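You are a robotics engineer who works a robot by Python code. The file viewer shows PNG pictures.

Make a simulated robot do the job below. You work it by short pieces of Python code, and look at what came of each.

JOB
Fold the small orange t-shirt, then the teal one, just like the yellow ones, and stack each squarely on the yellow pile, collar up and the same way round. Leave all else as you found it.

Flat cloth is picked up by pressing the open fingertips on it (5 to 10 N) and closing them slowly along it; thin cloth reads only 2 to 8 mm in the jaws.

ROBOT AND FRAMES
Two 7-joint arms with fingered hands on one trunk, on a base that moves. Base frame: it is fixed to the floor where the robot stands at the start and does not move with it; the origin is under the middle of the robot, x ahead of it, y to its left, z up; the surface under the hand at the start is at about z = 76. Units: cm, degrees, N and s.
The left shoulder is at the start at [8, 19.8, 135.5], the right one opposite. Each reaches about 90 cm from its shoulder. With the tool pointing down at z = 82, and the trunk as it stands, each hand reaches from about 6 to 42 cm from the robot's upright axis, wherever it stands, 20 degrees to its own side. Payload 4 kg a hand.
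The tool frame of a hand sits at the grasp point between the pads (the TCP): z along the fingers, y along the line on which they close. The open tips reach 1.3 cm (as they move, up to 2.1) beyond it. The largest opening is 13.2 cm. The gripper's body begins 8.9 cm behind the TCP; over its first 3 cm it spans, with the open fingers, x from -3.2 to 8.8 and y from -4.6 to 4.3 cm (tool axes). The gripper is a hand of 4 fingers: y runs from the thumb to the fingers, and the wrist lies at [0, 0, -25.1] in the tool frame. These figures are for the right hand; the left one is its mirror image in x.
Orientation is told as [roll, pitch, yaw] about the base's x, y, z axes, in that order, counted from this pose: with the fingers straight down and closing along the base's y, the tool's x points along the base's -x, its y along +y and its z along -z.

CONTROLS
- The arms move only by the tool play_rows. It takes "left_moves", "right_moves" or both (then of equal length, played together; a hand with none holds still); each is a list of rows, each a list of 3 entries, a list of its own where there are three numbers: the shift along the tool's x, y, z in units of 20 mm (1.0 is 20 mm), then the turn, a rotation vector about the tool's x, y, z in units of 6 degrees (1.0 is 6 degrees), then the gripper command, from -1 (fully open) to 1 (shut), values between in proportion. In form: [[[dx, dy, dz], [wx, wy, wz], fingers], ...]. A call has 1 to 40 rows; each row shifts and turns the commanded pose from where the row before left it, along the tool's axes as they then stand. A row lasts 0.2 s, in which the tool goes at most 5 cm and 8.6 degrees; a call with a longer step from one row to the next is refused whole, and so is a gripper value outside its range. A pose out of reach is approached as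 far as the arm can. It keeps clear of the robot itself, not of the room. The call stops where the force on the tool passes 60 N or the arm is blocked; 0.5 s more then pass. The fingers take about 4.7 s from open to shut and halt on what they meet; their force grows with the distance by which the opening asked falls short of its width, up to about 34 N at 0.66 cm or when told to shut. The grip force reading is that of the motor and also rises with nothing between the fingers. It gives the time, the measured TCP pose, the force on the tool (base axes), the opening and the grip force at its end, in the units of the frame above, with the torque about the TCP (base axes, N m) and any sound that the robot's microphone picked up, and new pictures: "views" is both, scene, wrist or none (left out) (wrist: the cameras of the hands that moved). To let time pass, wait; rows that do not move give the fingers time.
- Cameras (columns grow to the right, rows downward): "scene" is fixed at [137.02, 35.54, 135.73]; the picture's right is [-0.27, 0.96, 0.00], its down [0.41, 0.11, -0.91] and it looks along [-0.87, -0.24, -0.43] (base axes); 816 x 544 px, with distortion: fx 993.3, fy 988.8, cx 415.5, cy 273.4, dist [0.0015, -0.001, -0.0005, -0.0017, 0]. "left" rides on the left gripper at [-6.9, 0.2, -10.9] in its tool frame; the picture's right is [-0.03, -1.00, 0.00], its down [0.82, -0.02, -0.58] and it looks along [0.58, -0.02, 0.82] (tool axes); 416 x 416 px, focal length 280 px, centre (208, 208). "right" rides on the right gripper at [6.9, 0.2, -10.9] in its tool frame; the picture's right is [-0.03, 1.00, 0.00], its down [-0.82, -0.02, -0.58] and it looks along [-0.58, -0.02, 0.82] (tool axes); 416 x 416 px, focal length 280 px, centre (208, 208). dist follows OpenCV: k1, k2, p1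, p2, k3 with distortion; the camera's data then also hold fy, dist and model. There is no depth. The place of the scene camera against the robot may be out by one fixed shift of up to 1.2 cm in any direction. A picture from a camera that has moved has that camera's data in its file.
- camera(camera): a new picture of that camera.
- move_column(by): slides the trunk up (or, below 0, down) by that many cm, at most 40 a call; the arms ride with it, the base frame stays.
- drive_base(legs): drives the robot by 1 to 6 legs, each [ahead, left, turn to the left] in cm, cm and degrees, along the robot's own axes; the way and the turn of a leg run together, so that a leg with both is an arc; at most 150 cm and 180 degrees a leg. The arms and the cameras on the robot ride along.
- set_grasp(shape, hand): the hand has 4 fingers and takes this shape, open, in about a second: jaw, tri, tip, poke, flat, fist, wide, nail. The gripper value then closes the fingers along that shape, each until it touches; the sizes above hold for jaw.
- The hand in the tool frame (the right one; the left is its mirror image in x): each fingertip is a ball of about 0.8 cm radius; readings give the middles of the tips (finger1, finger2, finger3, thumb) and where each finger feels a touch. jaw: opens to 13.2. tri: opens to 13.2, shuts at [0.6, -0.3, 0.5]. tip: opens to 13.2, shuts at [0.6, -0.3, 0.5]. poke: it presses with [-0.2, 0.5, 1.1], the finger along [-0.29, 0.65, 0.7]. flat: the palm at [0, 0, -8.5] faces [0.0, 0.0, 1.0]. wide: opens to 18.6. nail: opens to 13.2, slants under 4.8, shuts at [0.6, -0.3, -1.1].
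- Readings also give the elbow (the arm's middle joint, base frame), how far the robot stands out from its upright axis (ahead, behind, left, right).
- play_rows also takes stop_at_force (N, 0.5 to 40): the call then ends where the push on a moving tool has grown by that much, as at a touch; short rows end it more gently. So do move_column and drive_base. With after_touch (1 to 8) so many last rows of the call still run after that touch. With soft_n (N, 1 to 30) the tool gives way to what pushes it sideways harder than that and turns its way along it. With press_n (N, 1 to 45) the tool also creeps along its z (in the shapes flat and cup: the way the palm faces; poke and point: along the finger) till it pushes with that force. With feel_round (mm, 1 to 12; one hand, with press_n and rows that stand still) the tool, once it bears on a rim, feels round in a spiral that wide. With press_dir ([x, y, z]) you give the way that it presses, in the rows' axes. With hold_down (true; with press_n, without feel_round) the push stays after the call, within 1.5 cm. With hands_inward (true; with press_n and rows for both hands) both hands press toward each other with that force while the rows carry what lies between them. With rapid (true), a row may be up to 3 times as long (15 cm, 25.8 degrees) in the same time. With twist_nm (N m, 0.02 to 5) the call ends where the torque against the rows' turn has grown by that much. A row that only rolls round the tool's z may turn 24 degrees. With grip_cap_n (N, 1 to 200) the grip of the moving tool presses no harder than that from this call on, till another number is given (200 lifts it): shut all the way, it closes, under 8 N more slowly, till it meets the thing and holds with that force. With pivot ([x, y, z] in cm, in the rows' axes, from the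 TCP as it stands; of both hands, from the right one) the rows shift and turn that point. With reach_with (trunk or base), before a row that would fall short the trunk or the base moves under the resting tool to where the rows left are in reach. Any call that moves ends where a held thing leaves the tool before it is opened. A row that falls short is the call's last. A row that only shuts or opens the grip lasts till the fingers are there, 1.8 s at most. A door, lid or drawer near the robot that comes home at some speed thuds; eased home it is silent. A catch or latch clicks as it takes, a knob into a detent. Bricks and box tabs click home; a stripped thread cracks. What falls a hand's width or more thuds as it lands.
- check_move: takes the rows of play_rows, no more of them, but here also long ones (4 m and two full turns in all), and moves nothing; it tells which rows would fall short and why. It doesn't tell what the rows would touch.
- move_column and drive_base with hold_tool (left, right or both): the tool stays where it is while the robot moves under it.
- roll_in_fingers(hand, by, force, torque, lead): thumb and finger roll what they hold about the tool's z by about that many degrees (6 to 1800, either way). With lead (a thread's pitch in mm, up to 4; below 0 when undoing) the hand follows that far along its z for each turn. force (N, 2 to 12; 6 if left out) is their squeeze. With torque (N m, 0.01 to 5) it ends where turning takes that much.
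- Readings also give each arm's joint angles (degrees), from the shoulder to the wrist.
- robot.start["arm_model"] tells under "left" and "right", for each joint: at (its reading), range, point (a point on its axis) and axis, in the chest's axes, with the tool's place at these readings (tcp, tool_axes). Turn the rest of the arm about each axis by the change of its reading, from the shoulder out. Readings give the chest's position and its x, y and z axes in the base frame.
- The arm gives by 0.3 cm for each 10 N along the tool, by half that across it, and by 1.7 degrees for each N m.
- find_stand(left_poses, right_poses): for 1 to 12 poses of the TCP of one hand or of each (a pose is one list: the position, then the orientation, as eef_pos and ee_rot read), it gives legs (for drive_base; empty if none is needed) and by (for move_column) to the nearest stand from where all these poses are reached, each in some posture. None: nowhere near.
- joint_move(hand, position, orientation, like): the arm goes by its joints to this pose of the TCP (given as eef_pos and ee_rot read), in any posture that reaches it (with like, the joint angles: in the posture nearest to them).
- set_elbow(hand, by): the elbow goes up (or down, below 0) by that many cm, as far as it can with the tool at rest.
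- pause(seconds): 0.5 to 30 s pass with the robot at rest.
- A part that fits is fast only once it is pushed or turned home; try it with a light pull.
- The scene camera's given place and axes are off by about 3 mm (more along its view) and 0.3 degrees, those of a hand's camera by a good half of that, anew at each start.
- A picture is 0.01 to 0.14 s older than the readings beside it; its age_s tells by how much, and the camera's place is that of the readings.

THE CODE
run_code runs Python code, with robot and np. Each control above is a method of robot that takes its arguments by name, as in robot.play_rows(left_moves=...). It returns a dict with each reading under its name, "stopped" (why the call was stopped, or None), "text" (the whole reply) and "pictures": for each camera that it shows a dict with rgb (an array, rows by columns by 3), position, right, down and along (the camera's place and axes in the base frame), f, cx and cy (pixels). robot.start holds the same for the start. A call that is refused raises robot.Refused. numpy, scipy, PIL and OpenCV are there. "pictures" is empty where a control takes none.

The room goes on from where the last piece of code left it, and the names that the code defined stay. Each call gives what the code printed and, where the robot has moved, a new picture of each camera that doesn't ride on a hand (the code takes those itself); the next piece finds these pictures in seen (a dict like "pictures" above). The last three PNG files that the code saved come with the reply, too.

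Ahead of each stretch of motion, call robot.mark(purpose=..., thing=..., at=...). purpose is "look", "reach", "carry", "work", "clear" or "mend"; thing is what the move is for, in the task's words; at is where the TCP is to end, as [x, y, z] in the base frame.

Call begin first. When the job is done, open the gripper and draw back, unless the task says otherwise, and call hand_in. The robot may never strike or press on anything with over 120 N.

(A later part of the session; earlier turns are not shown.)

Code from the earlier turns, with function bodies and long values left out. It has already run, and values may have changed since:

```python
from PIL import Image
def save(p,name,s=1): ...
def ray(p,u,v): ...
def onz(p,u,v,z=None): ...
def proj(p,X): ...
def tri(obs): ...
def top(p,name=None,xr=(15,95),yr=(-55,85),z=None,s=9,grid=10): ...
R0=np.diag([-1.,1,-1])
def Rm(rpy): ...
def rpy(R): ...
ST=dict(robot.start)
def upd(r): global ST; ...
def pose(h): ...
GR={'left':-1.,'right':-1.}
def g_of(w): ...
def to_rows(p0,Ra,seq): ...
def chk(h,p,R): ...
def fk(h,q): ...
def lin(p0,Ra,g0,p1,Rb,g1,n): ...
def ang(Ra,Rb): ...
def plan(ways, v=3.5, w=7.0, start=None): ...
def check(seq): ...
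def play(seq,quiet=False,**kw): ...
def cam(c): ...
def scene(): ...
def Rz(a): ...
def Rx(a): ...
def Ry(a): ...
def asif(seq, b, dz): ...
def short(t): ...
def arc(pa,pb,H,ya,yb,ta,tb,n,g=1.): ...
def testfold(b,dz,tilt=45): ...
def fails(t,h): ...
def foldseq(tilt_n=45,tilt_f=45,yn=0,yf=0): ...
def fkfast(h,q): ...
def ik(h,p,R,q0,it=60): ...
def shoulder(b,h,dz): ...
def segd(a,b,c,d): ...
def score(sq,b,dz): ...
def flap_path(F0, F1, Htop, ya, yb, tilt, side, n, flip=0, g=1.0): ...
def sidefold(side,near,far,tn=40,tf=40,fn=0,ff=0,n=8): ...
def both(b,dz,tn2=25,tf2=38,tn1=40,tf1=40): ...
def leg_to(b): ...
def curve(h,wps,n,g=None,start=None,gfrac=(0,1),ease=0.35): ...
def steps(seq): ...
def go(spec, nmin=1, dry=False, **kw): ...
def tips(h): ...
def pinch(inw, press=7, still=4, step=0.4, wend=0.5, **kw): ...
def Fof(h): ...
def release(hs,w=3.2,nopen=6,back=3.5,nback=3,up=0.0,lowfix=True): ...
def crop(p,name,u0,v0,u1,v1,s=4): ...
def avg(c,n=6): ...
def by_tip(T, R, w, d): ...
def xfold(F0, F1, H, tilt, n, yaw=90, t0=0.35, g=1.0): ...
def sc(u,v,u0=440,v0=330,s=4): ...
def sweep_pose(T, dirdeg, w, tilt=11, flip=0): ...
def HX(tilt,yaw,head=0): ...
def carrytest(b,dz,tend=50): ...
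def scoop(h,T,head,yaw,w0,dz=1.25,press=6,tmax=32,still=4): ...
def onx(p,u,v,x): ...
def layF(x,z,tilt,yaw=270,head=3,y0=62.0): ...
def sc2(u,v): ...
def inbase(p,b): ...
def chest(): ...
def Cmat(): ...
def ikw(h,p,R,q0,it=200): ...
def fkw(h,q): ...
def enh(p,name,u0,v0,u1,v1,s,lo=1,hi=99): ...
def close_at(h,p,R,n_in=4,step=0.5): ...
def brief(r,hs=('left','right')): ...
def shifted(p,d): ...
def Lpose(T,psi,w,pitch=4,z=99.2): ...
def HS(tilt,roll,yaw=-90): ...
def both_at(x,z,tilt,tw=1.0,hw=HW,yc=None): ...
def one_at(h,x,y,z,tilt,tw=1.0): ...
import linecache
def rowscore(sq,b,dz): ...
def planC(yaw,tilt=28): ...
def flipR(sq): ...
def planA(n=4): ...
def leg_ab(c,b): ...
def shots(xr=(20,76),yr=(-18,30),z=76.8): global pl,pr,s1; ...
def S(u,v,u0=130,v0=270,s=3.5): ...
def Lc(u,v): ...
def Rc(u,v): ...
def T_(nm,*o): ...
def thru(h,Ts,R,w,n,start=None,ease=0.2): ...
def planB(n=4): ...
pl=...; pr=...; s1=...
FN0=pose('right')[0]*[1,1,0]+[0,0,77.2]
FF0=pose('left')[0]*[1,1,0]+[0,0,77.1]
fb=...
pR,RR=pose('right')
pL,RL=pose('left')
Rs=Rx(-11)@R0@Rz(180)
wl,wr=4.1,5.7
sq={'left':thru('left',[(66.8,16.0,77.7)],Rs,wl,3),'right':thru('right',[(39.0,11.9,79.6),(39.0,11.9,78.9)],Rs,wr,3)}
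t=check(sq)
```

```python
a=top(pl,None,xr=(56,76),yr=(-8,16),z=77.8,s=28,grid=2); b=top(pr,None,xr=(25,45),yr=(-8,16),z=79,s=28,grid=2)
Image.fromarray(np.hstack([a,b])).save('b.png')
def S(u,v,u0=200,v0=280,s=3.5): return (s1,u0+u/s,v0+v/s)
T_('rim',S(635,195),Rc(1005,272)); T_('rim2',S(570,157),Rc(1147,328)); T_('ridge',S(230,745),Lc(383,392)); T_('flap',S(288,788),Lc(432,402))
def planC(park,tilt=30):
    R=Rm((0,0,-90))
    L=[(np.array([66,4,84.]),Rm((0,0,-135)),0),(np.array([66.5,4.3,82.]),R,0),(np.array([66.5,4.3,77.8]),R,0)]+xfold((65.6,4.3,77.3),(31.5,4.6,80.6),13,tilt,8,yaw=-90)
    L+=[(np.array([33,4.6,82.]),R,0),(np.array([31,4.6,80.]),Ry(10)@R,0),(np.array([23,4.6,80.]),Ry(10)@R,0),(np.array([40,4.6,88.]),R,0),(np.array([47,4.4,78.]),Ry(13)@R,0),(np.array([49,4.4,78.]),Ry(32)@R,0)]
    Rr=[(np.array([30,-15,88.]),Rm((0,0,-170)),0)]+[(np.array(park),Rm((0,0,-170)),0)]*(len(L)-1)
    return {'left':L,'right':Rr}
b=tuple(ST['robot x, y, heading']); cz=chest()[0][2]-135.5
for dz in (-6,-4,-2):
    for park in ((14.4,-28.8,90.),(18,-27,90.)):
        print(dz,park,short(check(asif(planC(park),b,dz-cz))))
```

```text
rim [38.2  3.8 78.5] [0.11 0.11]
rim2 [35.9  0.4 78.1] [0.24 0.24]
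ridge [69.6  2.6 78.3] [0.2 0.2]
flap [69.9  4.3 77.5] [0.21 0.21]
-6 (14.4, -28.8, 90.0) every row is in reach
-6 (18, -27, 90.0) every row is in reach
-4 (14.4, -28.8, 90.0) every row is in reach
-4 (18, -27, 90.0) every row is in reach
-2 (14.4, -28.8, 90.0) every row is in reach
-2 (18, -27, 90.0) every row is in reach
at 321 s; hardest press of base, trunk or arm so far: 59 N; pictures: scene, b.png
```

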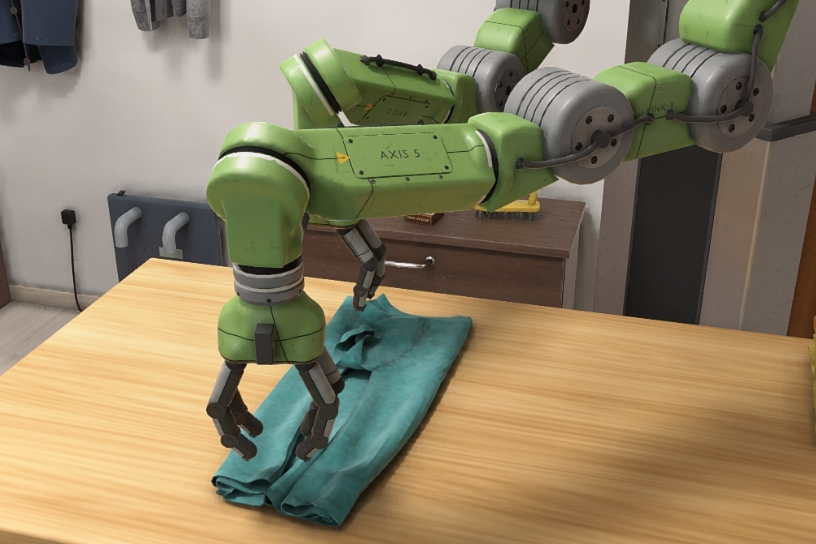

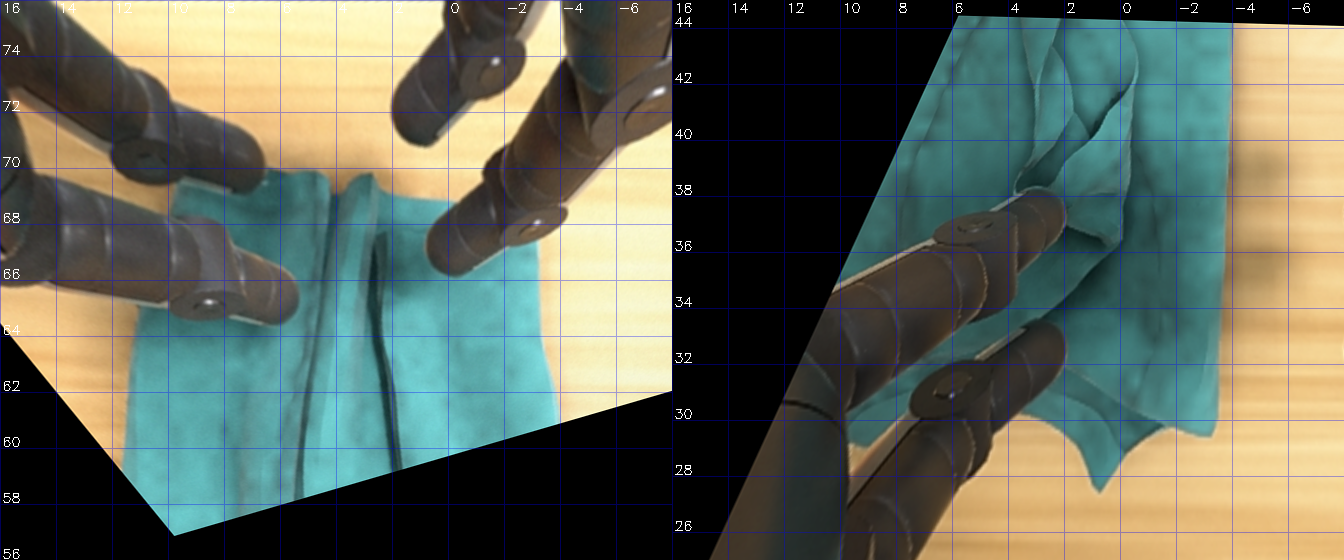

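```python
robot.mark(purpose='mend',thing='teal t-shirt, width at the hem',at=[65.8,4.9,77.6])
r=go({'left':([((65.9,3.3,81),(0,0,180)),((65.8,3.3,78.1),None)],g_of(7.0)),'right':([((30,-14,84.5),None),((18,-27,85),(0,0,-170))],g_of(6))},gfrac=(0,0.75))
if r and not r['stopped']:
    p,R=pose('left'); s=[(p,R,GR['left'])]*3+lin(p,R,GR['left'],p+[0,1.7,0],R,g_of(10.4),8); s+=[s[-1]]
    r=play({'left':s},press_n=4)
    shots(yr=(-14,32),z=77); crop(s1,'b.png',200,280,520,540,3.5)
```

```text
t 324.0 stopped: None
  left [65.76, 3.33, 78.11] [-0.1, 0.0, -179.9] F [-0.9, -1.6, 1.6] w 6.99 gf 0.1 q [-5.9, 17.7, 50.1, 24.4, 36.8, -112.5, -6.7] el [44.5, 25.7, 105.8]
  right [18.1, -27.05, 84.87] [-0.3, -0.2, -170.1] F [-0.7, -0.9, 2.0] w 5.94 gf 0.1 q [29.0, -16.5, 73.9, 53.3, 57.1, -144.2, 67.7] el [7.6, 1.0, 102.7]
t 326.9 stopped: None
  left [65.76, 4.99, 77.84] [0.1, 0.1, -179.9] F [-0.4, -2.3, 4.0] w 10.68 gf 17.2 q [-4.5, 13.3, 53.2, 26.5, 37.4, -113.4, -7.5] el [43.9, 26.9, 105.1]
at 328 s; hardest press of base, trunk or arm so far: 59 N; pictures: scene, a.png, c.png, b.png
```

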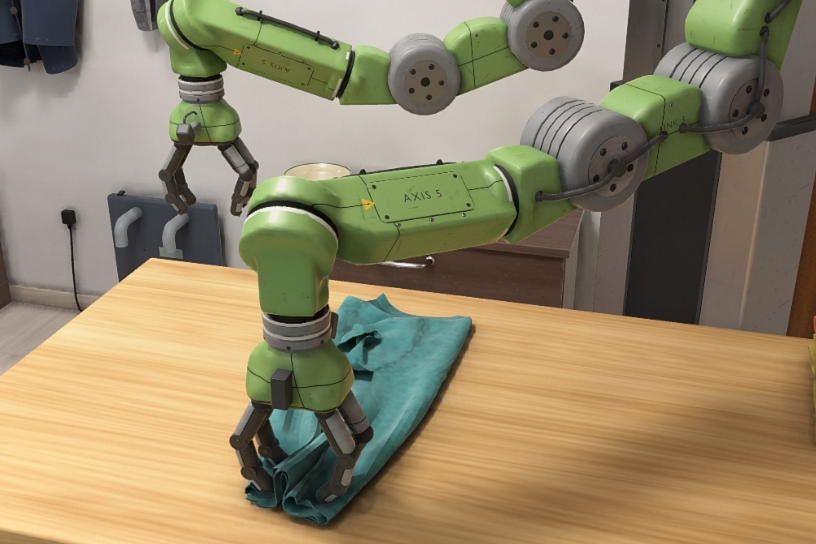

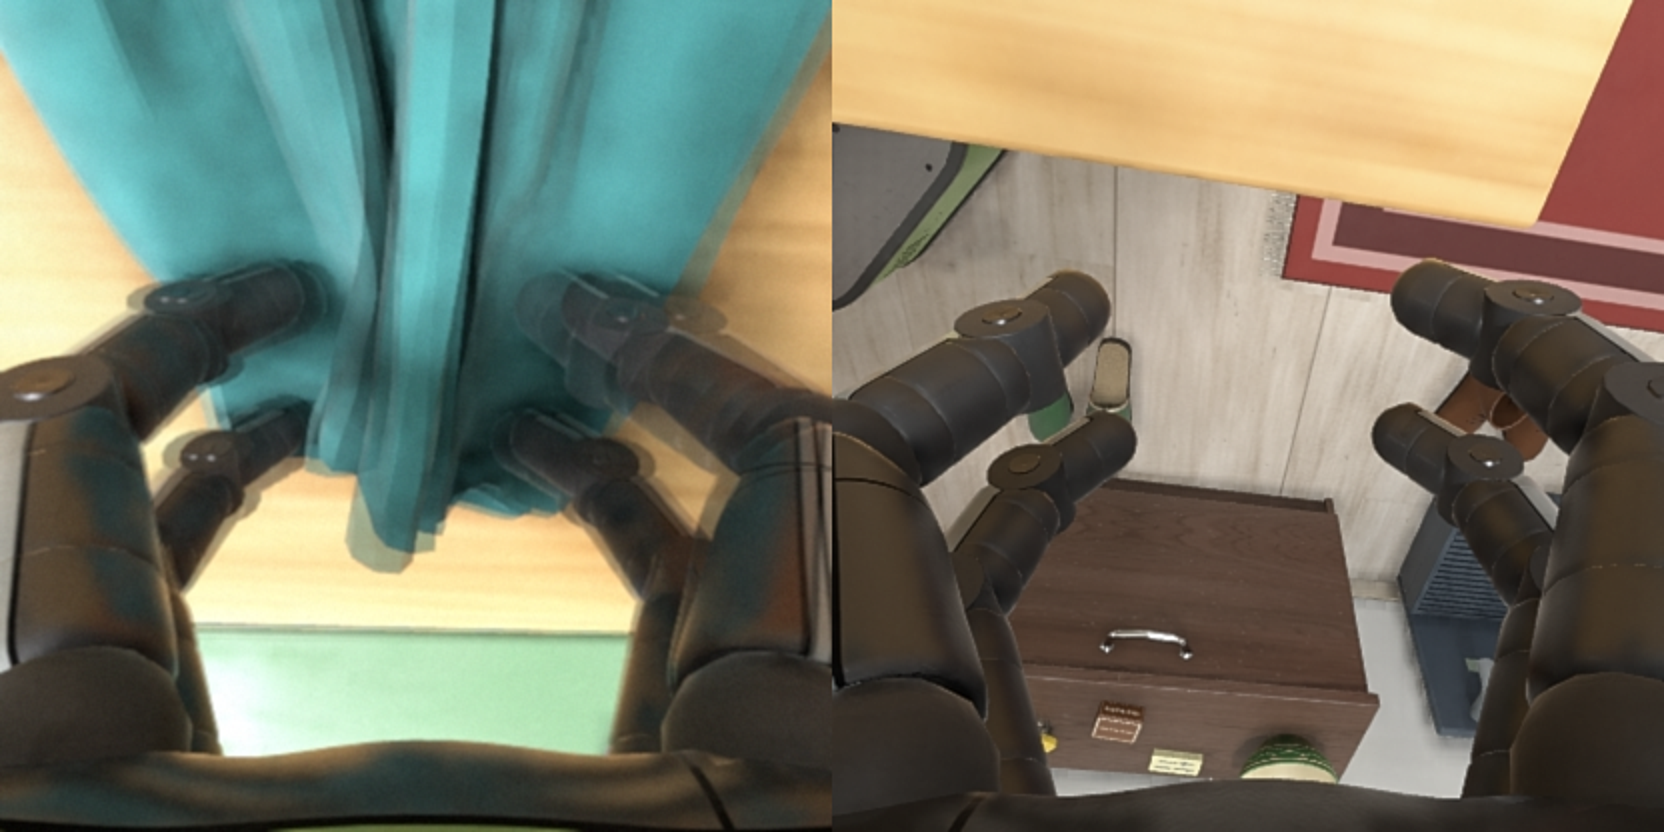

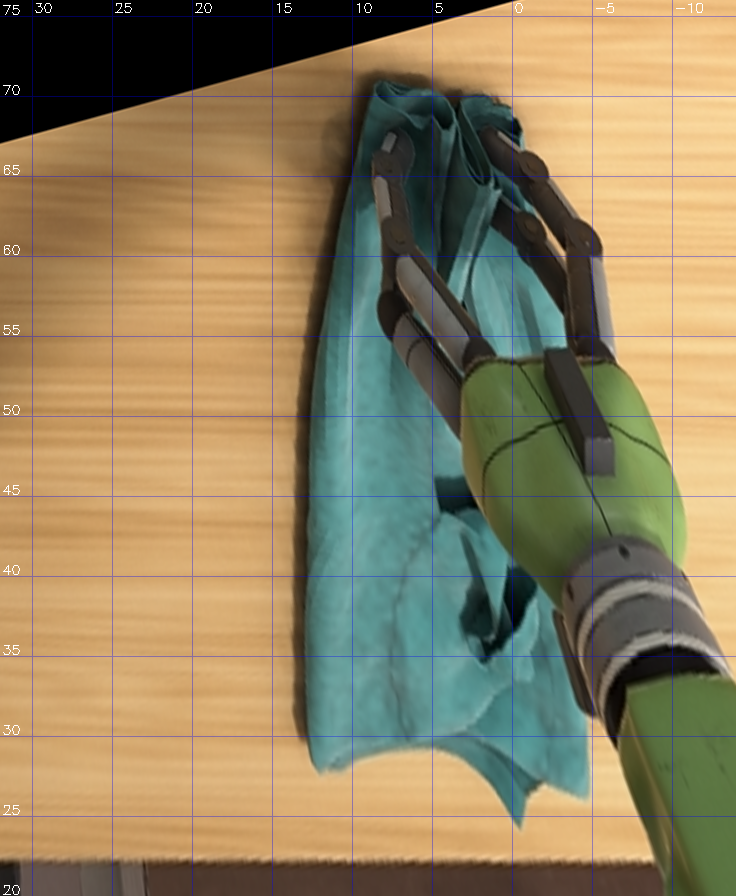

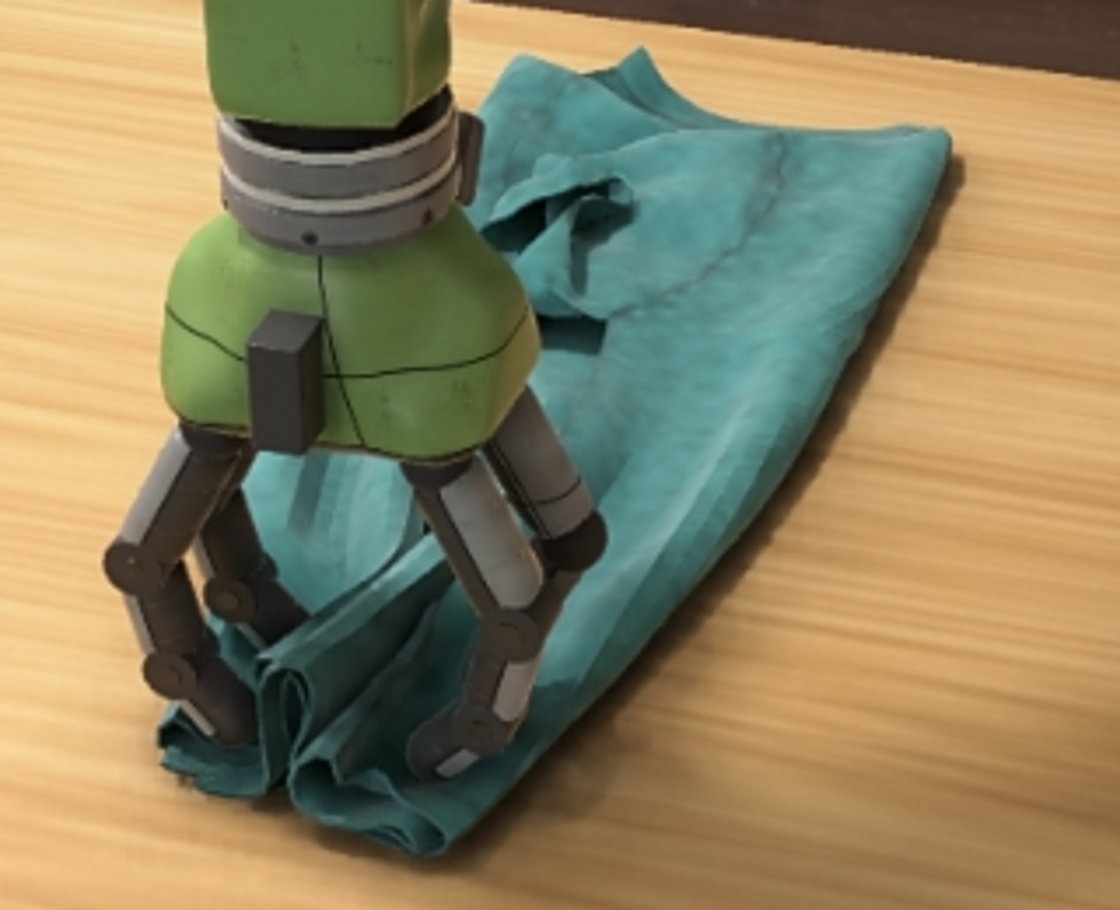

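```python
print(r['text'])
print([round(x[2],2) for x in s], GR)
c=robot.camera(camera='left'); print(c['text'])
pl=cam('left'); save(pl,'a.png',2.5)
```

```text
t: 326.9
left_eef_pos: [65.76, 4.99, 77.84]
left_ee_rot: [0.1, 0.1, -179.9]
left_wrist_force: [-0.4, -2.3, 4.0]
left_wrist_torque: [0.26, -0.12, 0.16]
left_gripper_width: 10.68
left_gripper_force: 17.2
left_shape: jaw
left_fingertips: [[-1.85, 6.08, 0.68], [1.74, 6.27, 0.47], [1.85, -5.79, 0.53], [-1.88, -5.86, 0.57]]
left_joint angles: [-4.5, 13.3, 53.2, 26.5, 37.4, -113.4, -7.5]
left_elbow: [43.9, 26.9, 105.1]
right_eef_pos: [18.09, -27.06, 84.87]
right_ee_rot: [-0.3, -0.1, -170.2]
right_wrist_force: [-0.7, -0.9, 2.0]
right_wrist_torque: [0.02, -0.14, 0.12]
right_gripper_width: 5.94
right_gripper_force: 0.1
right_shape: jaw
right_fingertips: [[1.78, 3.74, 0.48], [-1.78, 3.84, 0.61], [-1.78, -3.83, 0.6], [1.81, -3.78, 0.69]]
right_joint angles: [29.0, -16.4, 73.8, 53.3, 57.1, -144.1, 67.7]
right_elbow: [7.6, 0.9, 102.7]
left joints allow a turn about the tool's z of: [170.0, -180.0]
trunk travel left (down, up): [-66.1, 17.9]
robot x, y, heading: [10.28, 31.96, -40.5]
stands out: [66.0, 28.0, 28.0, 46.0]
chest position: [10.53, 31.55, 124.81]
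chest axes: [[0.76, -0.6499, -0.0021], [0.6499, 0.7601, 0.0007], [0.0012, -0.0019, 1.0]]
hardest press of base, trunk or arm so far: 59 N
stops so far: 4
[np.float64(-0.06), np.float64(-0.06), np.float64(-0.06), np.float64(-0.12), np.float64(-0.19), np.float64(-0.25), np.float64(-0.32), np.float64(-0.38), np.float64(-0.45), np.float64(-0.51), np.float64(-0.58), np.float64(-0.58)] {'left': np.float64(-0.5757575757575759), 'right': np.float64(0.09090909090909083)}
taken
at 328 s; hardest press of base, trunk or arm so far: 59 N; pictures: a.png
```

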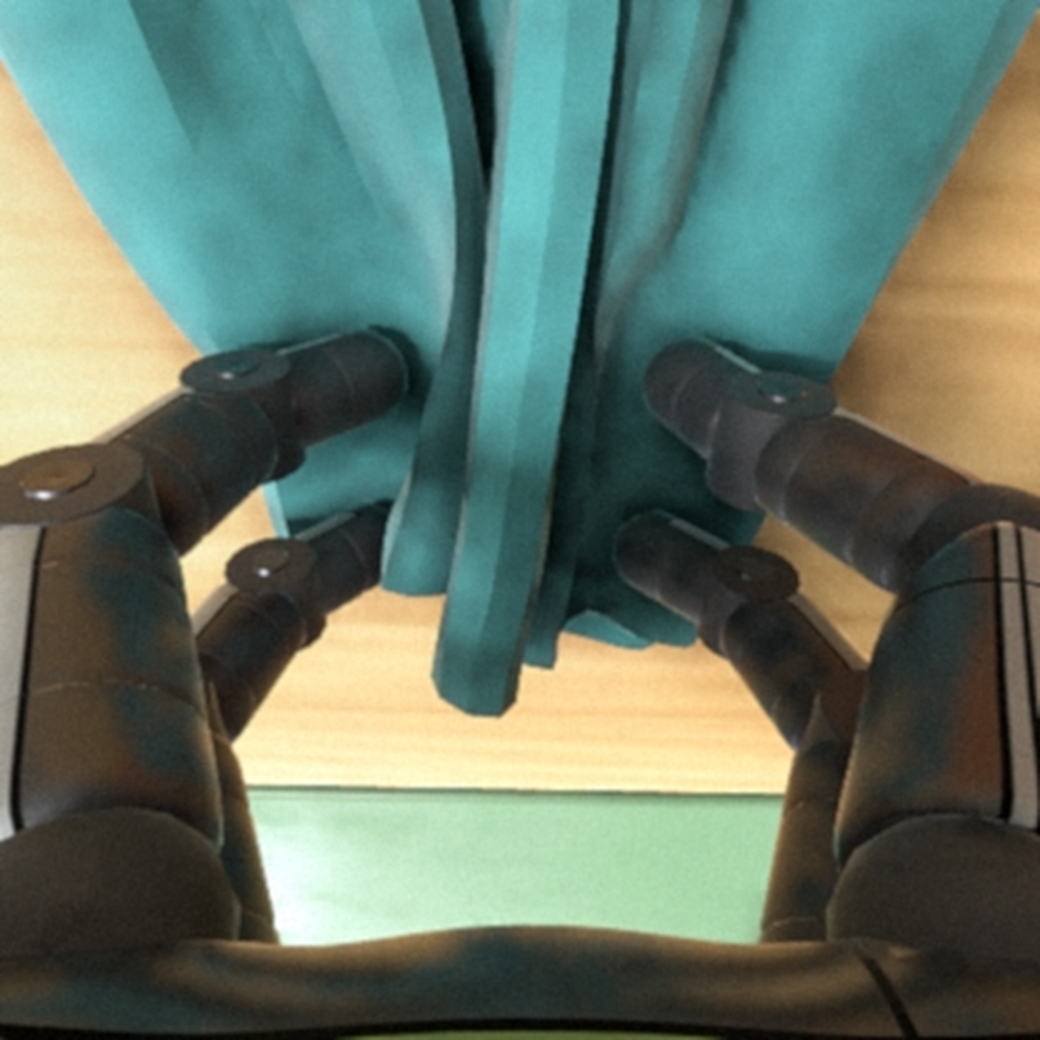

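```python
robot.mark(purpose='mend',thing='teal t-shirt, width at the hem',at=[65.8,4.7,77.8])
p,R=pose('left')
s=lin(p,R,-1,(65.8,4.7,77.75),R,-1,16)
r=play({'left':s})
pl=cam('left'); save(pl,'a.png',2)
s1=scene(); top(s1,'c.png',xr=(20,76),yr=(-14,32),z=77,s=16,grid=5); crop(s1,'b.png',200,280,520,540,3.5)
```

```text
t 332.0 stopped: None
  left [65.82, 4.65, 77.66] [0.2, 0.1, -179.9] F [-1.8, 1.1, 2.7] w 13.17 gf 0.0 q [-4.7, 14.4, 52.1, 26.0, 37.0, -112.6, -7.7] el [44.1, 26.7, 105.2]
at 332 s; hardest press of base, trunk or arm so far: 59 N; pictures: scene, a.png, c.png, b.png
```

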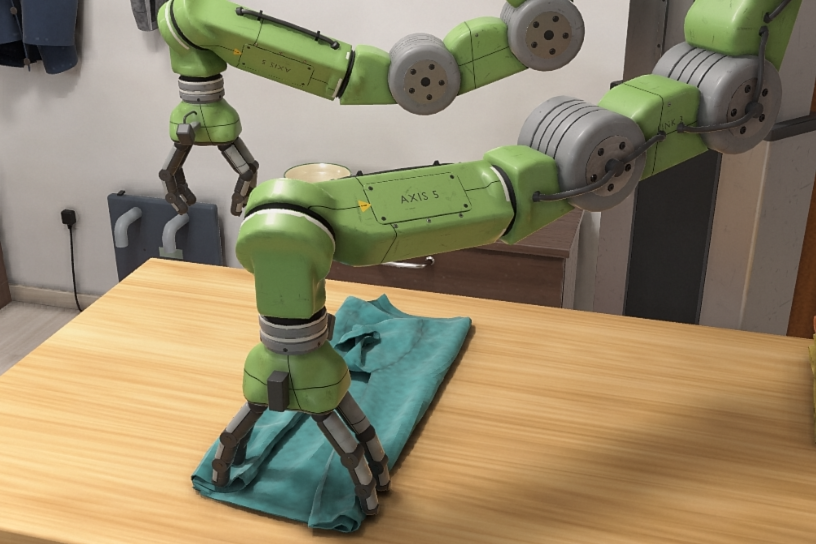

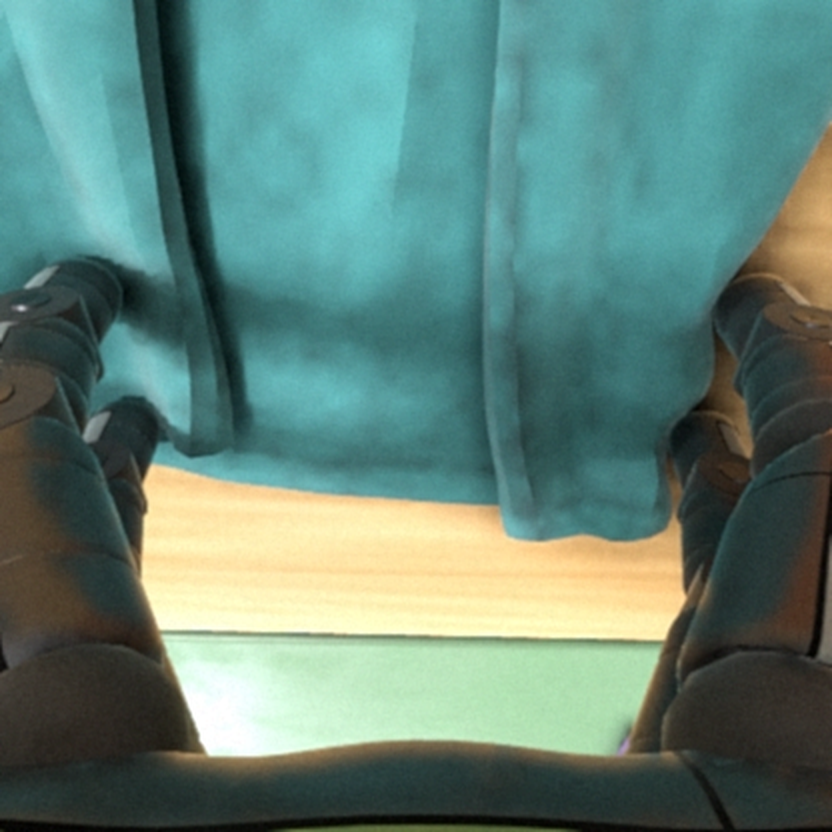

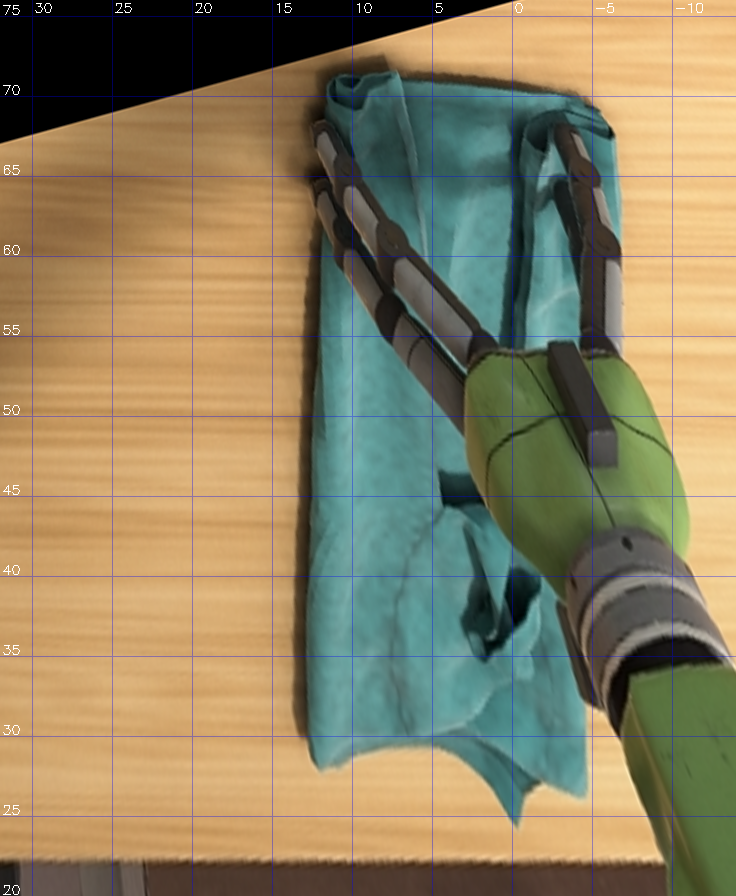

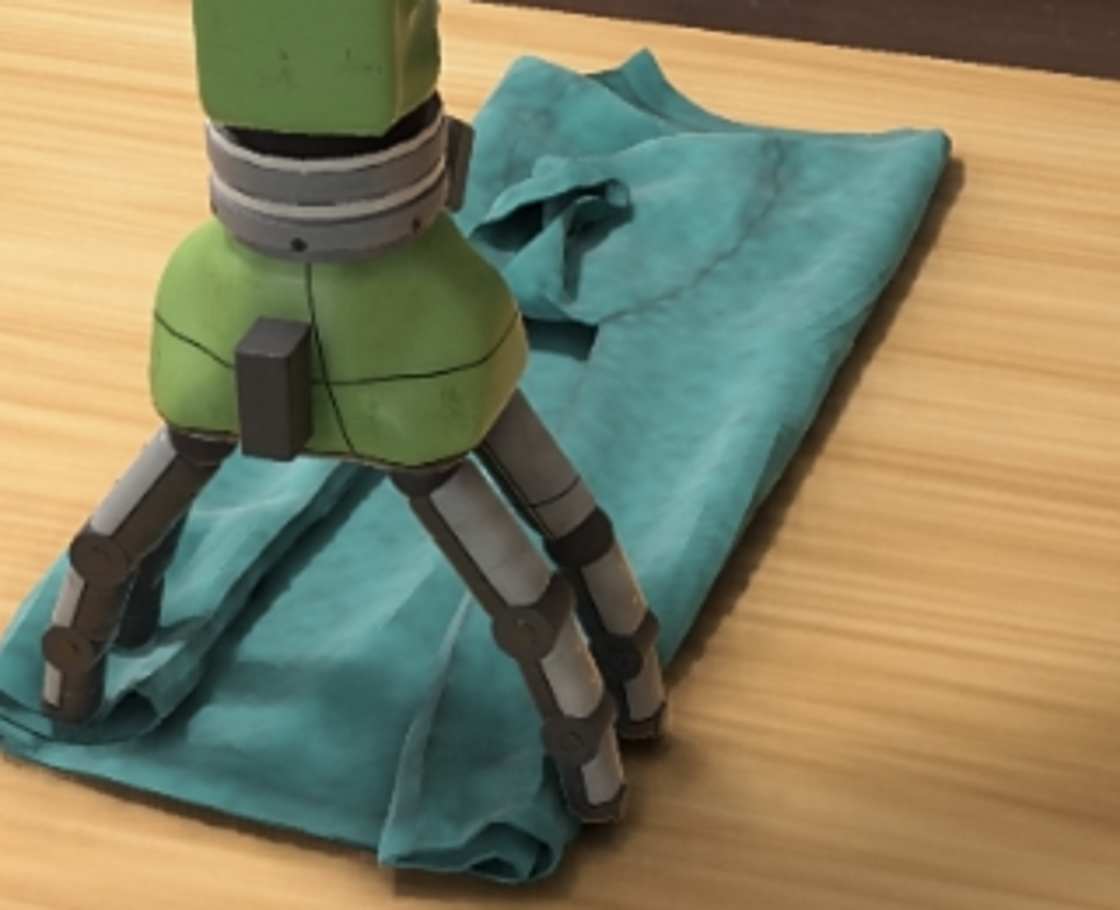

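```python
print('hem',[onz(pl,u/2,v/2,76.7).round(1) for u,v in ((200,475),(350,495),(490,505))])
robot.mark(purpose='reach',thing='teal t-shirt, hem',at=[67.2,3.0,78.0])
r=upd(robot.move_column(by=6.0)); print(r['stopped'],r['chest position'])
pl0=cam('left'); s1=avg('scene',3)
r=go({'left':([((66.6,3.6,83.5),(0,0,-135)),((67.1,3.0,81.3),(0,0,-95))],g_of(3.6))})
pl=avg('left',2); save(pl,'a.png',2); s2=avg('scene',3)
a=top(pl0,None,xr=(56,76),yr=(-9,15),z=77.0,s=28,grid=2); b=top(pl,None,xr=(56,76),yr=(-9,15),z=76.7,s=28,grid=2)
Image.fromarray(np.hstack([a,b])).save('b.png'); top(s2,'c.png',xr=(20,76),yr=(-14,32),z=77,s=16,grid=5)
print(tips('left').round(1))
```

```text
hem [array([69.5, -1.3, 76.7]), array([70.1,  2.8, 76.7]), array([70.4,  6.9, 76.7])]
None [10.58, 31.52, 130.22]
t 338.4 stopped: None
  left [67.06, 2.97, 81.32] [-0.2, -0.1, -94.7] F [-0.3, -1.4, 0.2] w 3.33 gf 0.1 q [-5.0, 23.7, 51.3, 8.4, 31.2, -100.3, 71.7] el [46.0, 24.6, 113.7]
[[69.1  1.  80.9]
 [69.3  4.6 80.9]
 [65.1  4.9 80.9]
 [64.7  1.4 81. ]]
at 338 s; hardest press of base, trunk or arm so far: 59 N; pictures: scene, a.png, b.png, c.png
```

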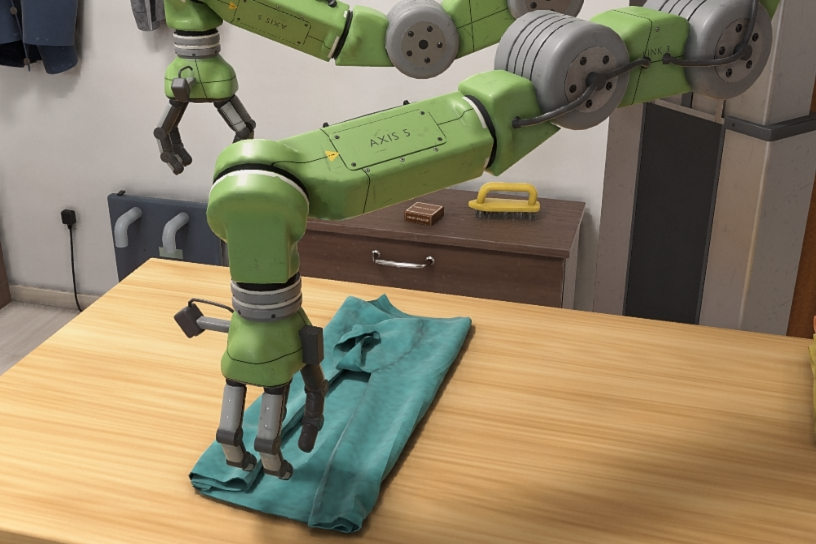

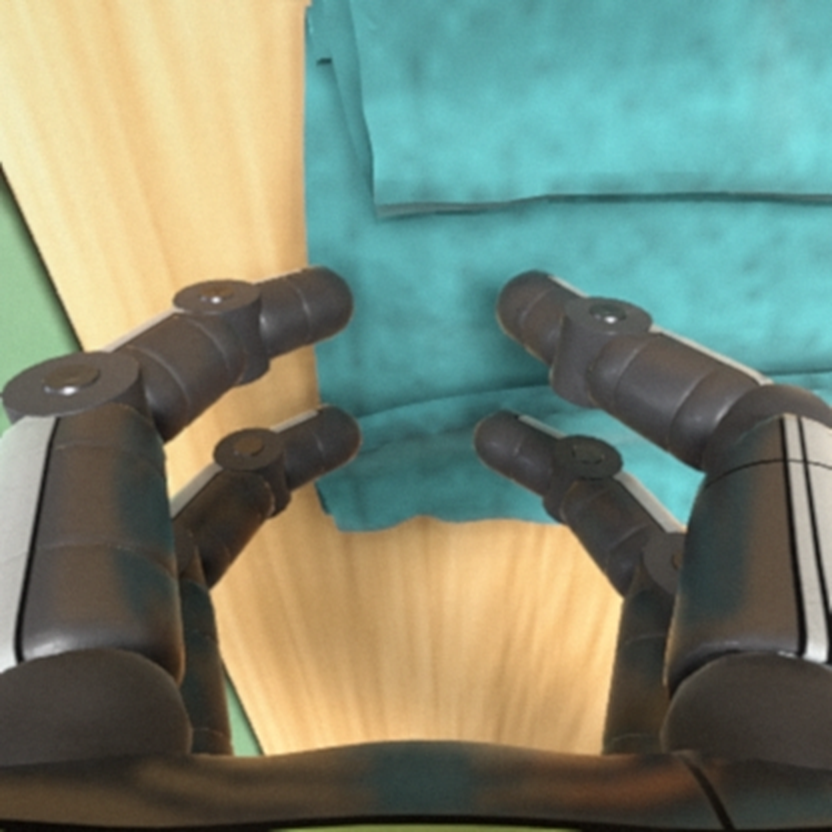

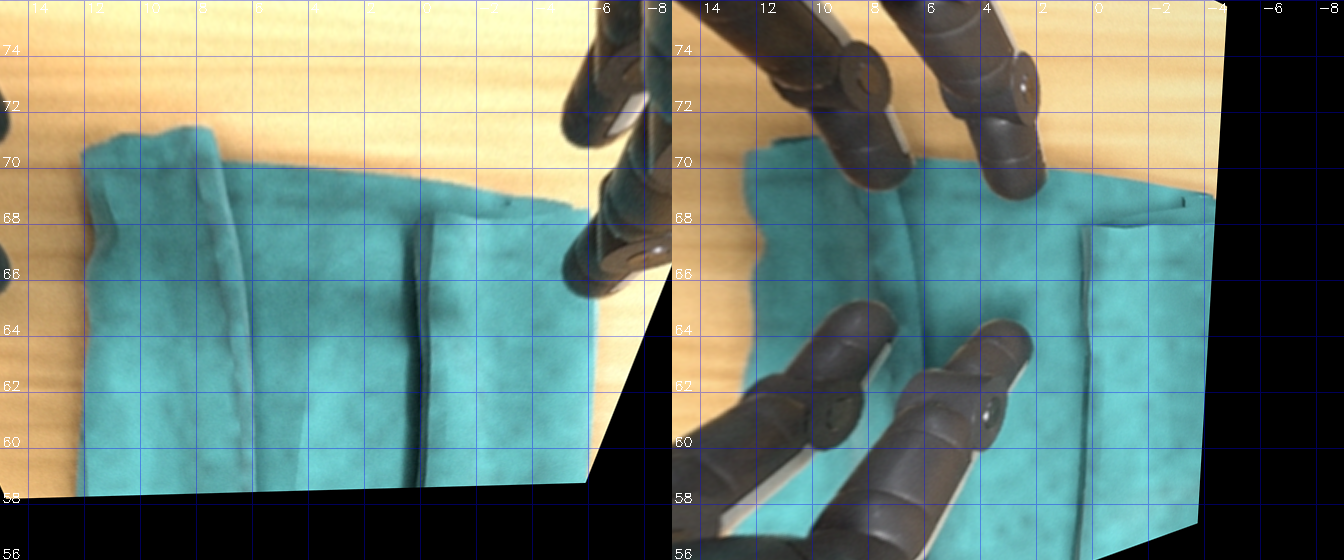

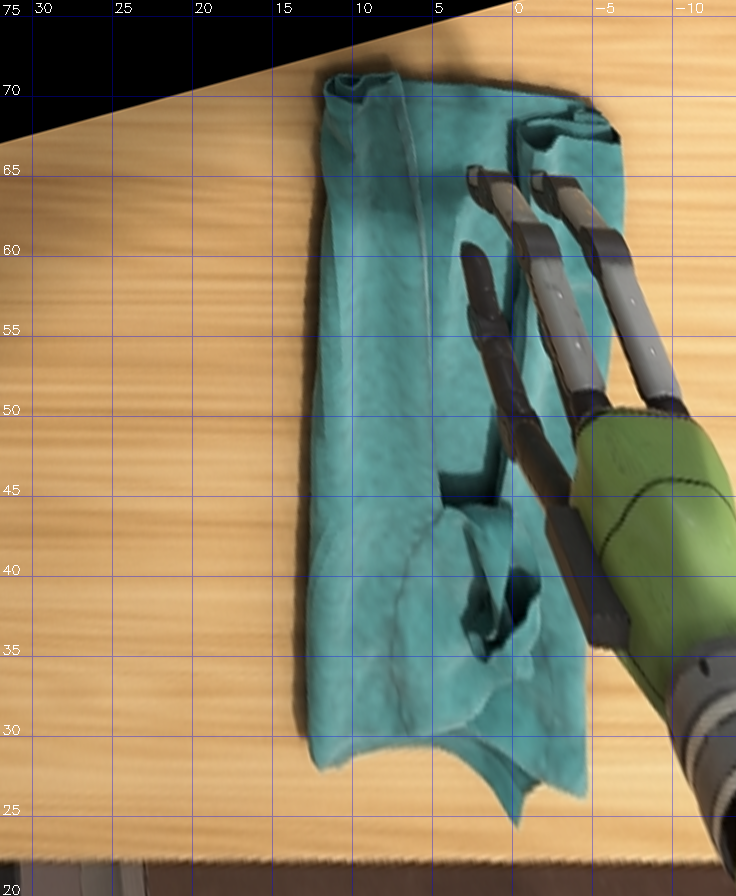

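```python
r=go({'left':([((66.7,3.0,78.0),(0,0,-95))],g_of(3.6))},nmin=4)
if r and not r['stopped']:
    r=pinch({'left':(-1,0.09,0)},press=8,wend=1.8)
    pl=avg('left',2); save(pl,'a.png',2); s1=avg('scene',3); top(s1,'c.png',xr=(20,76),yr=(-14,32),z=77,s=16,grid=5); crop(s1,'b.png',170,280,490,540,3.5)
```

```text
t 339.7 stopped: None
  left [66.7, 3.02, 78.04] [0.2, 0.2, -95.3] F [-0.5, -1.4, 0.7] w 3.48 gf 0.1 q [-5.4, 25.4, 45.2, 7.9, 27.9, -93.8, 68.8] el [46.2, 24.2, 112.9]
t 343.2 stopped: None
  left [66.03, 3.0, 77.27] [0.3, -0.2, -95.3] F [1.0, 0.1, 8.1] w 1.44 gf 33.8 q [-5.9, 24.3, 45.2, 8.4, 27.5, -92.5, 68.6] el [45.8, 24.3, 112.4]
at 344 s; hardest press of base, trunk or arm so far: 59 N; pictures: scene, a.png, c.png, b.png
```

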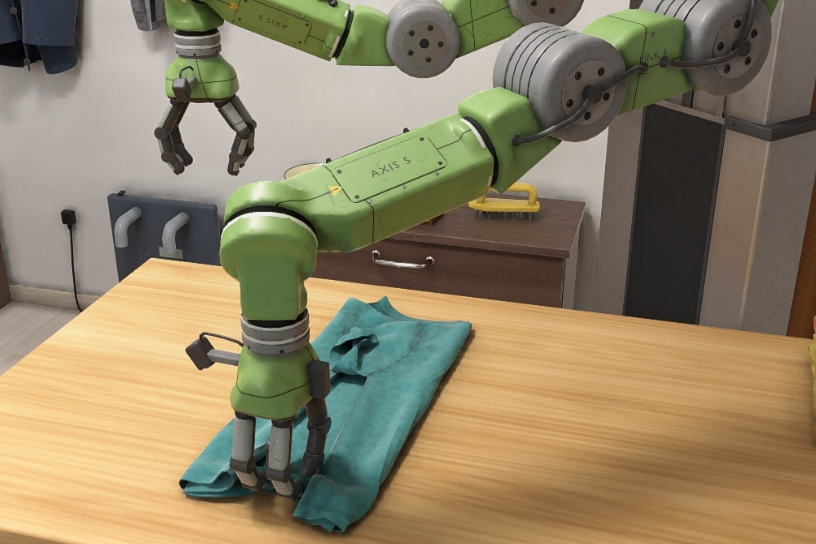

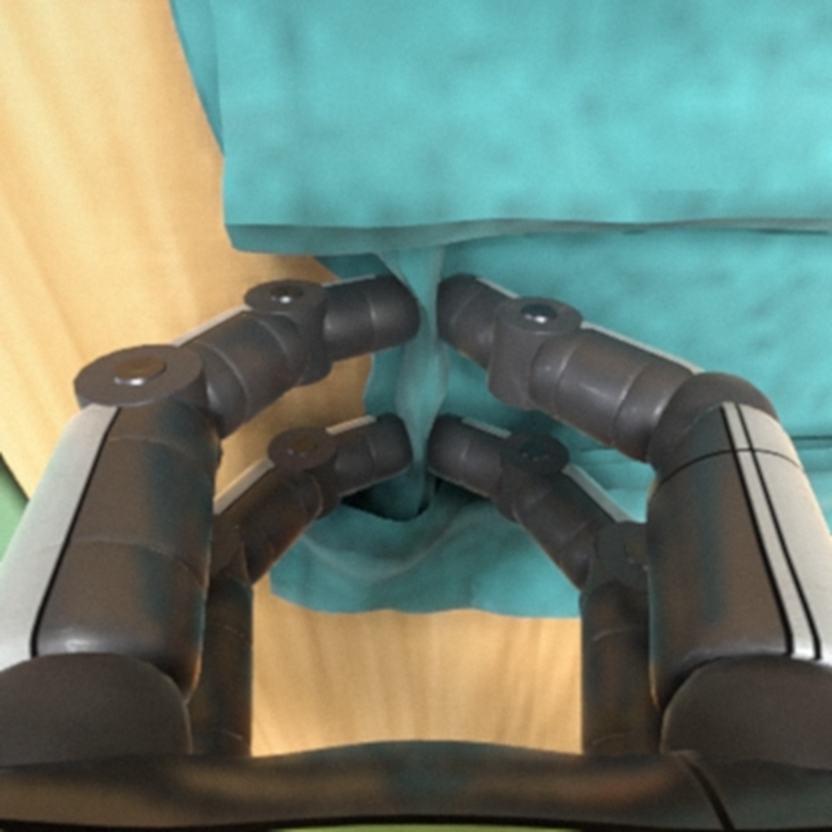

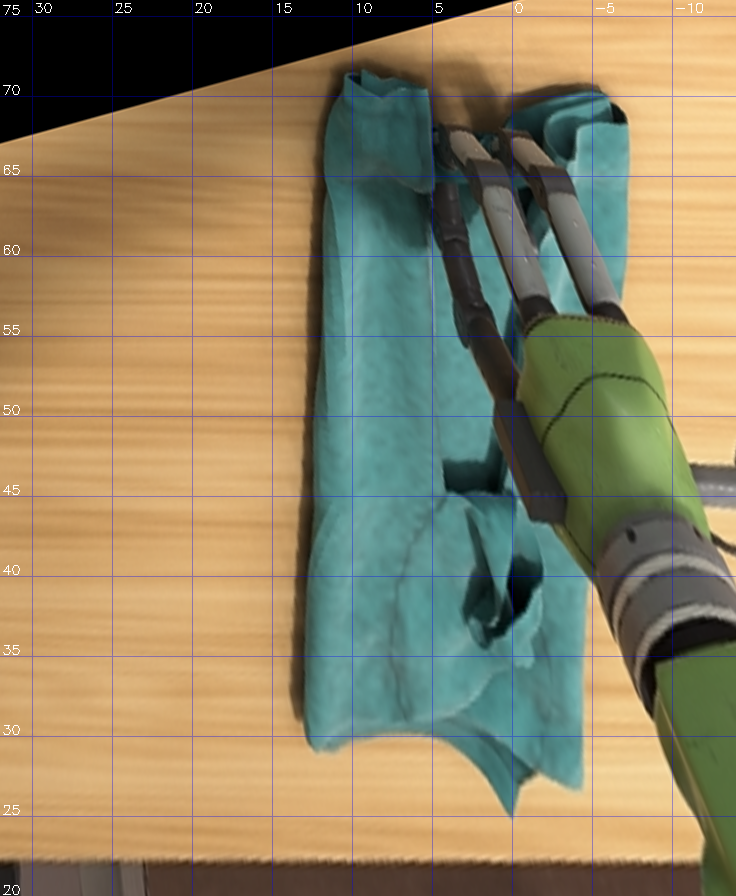

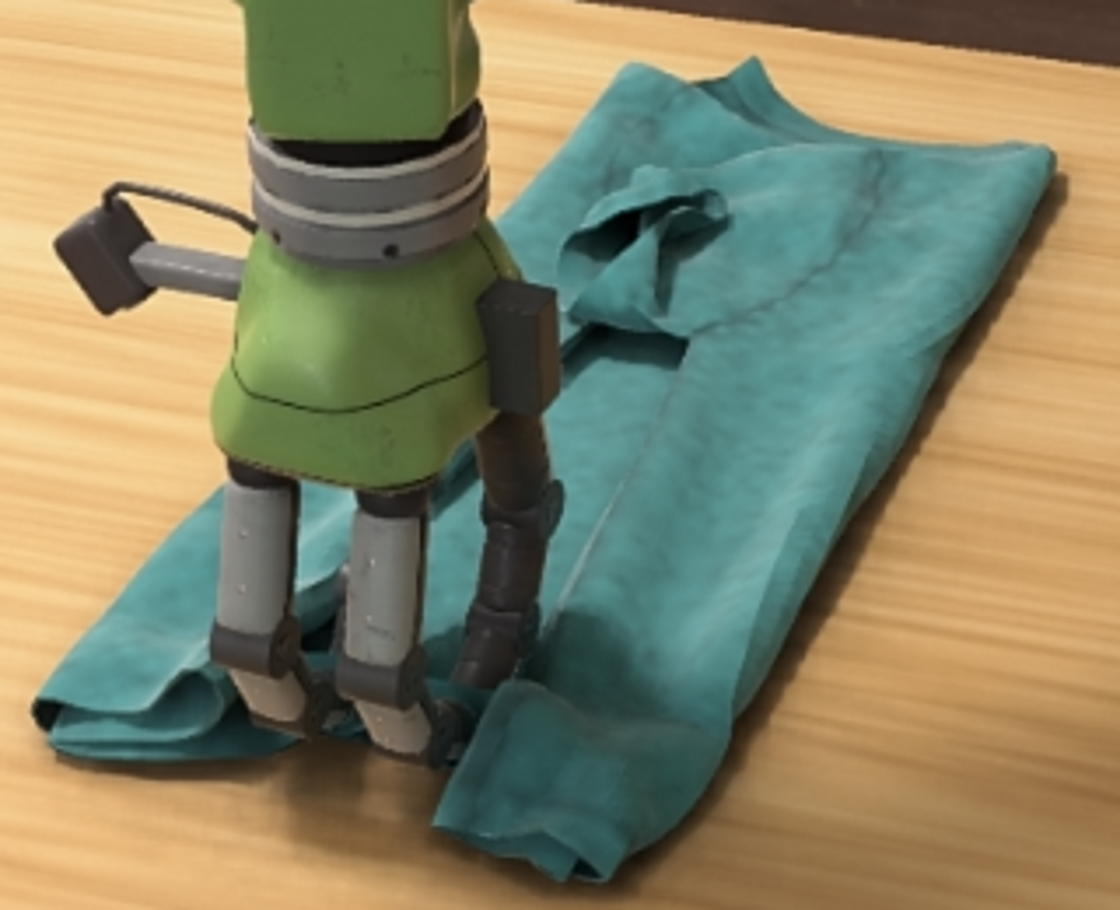

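```python
F0=pose('left')[0]*[1,1,0]+[0,0,77.2]; F1=np.array([36.7,4.3,80.6]); n=17; hf=[]
for i in range(1,n+1):
    t=i/n; s=0.85*(1-np.cos(np.pi*t))/2+0.15*t
    F=F0+(F1-F0)*s; F[2]+=11.5*np.sin(np.pi*t)
    R=Ry(-32*np.clip((t-0.3)/0.7,0,1))@Rz(-95+5.5*s)@R0
    hf.append((F-0.5*R[:,2],R,1.0))
t=check({'left':hf}); print(steps({'left':hf}),short(t))
if 'every row' in t:
    robot.mark(purpose='work',thing='teal t-shirt, half fold',at=[36.4,4.3,81.0])
    r=play({'left':hf})
    pl=avg('left',2); save(pl,'a.png',2); s1=avg('scene',3); top(s1,'c.png',xr=(20,60),yr=(-14,26),z=78,s=22,grid=5); crop(s1,'b.png',260,240,520,440,4.5)
```

```text
{'left': (np.float64(2.64), np.float64(2.73), 17)} every row is in reach
t 347.6 stopped: None
  left [36.23, 4.33, 80.65] [31.9, 0.2, -89.3] F [-0.1, 0.4, 1.7] w 1.38 gf 33.9 q [-59.2, -27.8, 79.6, 34.8, 5.9, -113.3, 137.8] el [28.0, 34.1, 107.5]
at 348 s; hardest press of base, trunk or arm so far: 59 N; pictures: scene, a.png, c.png, b.png
```

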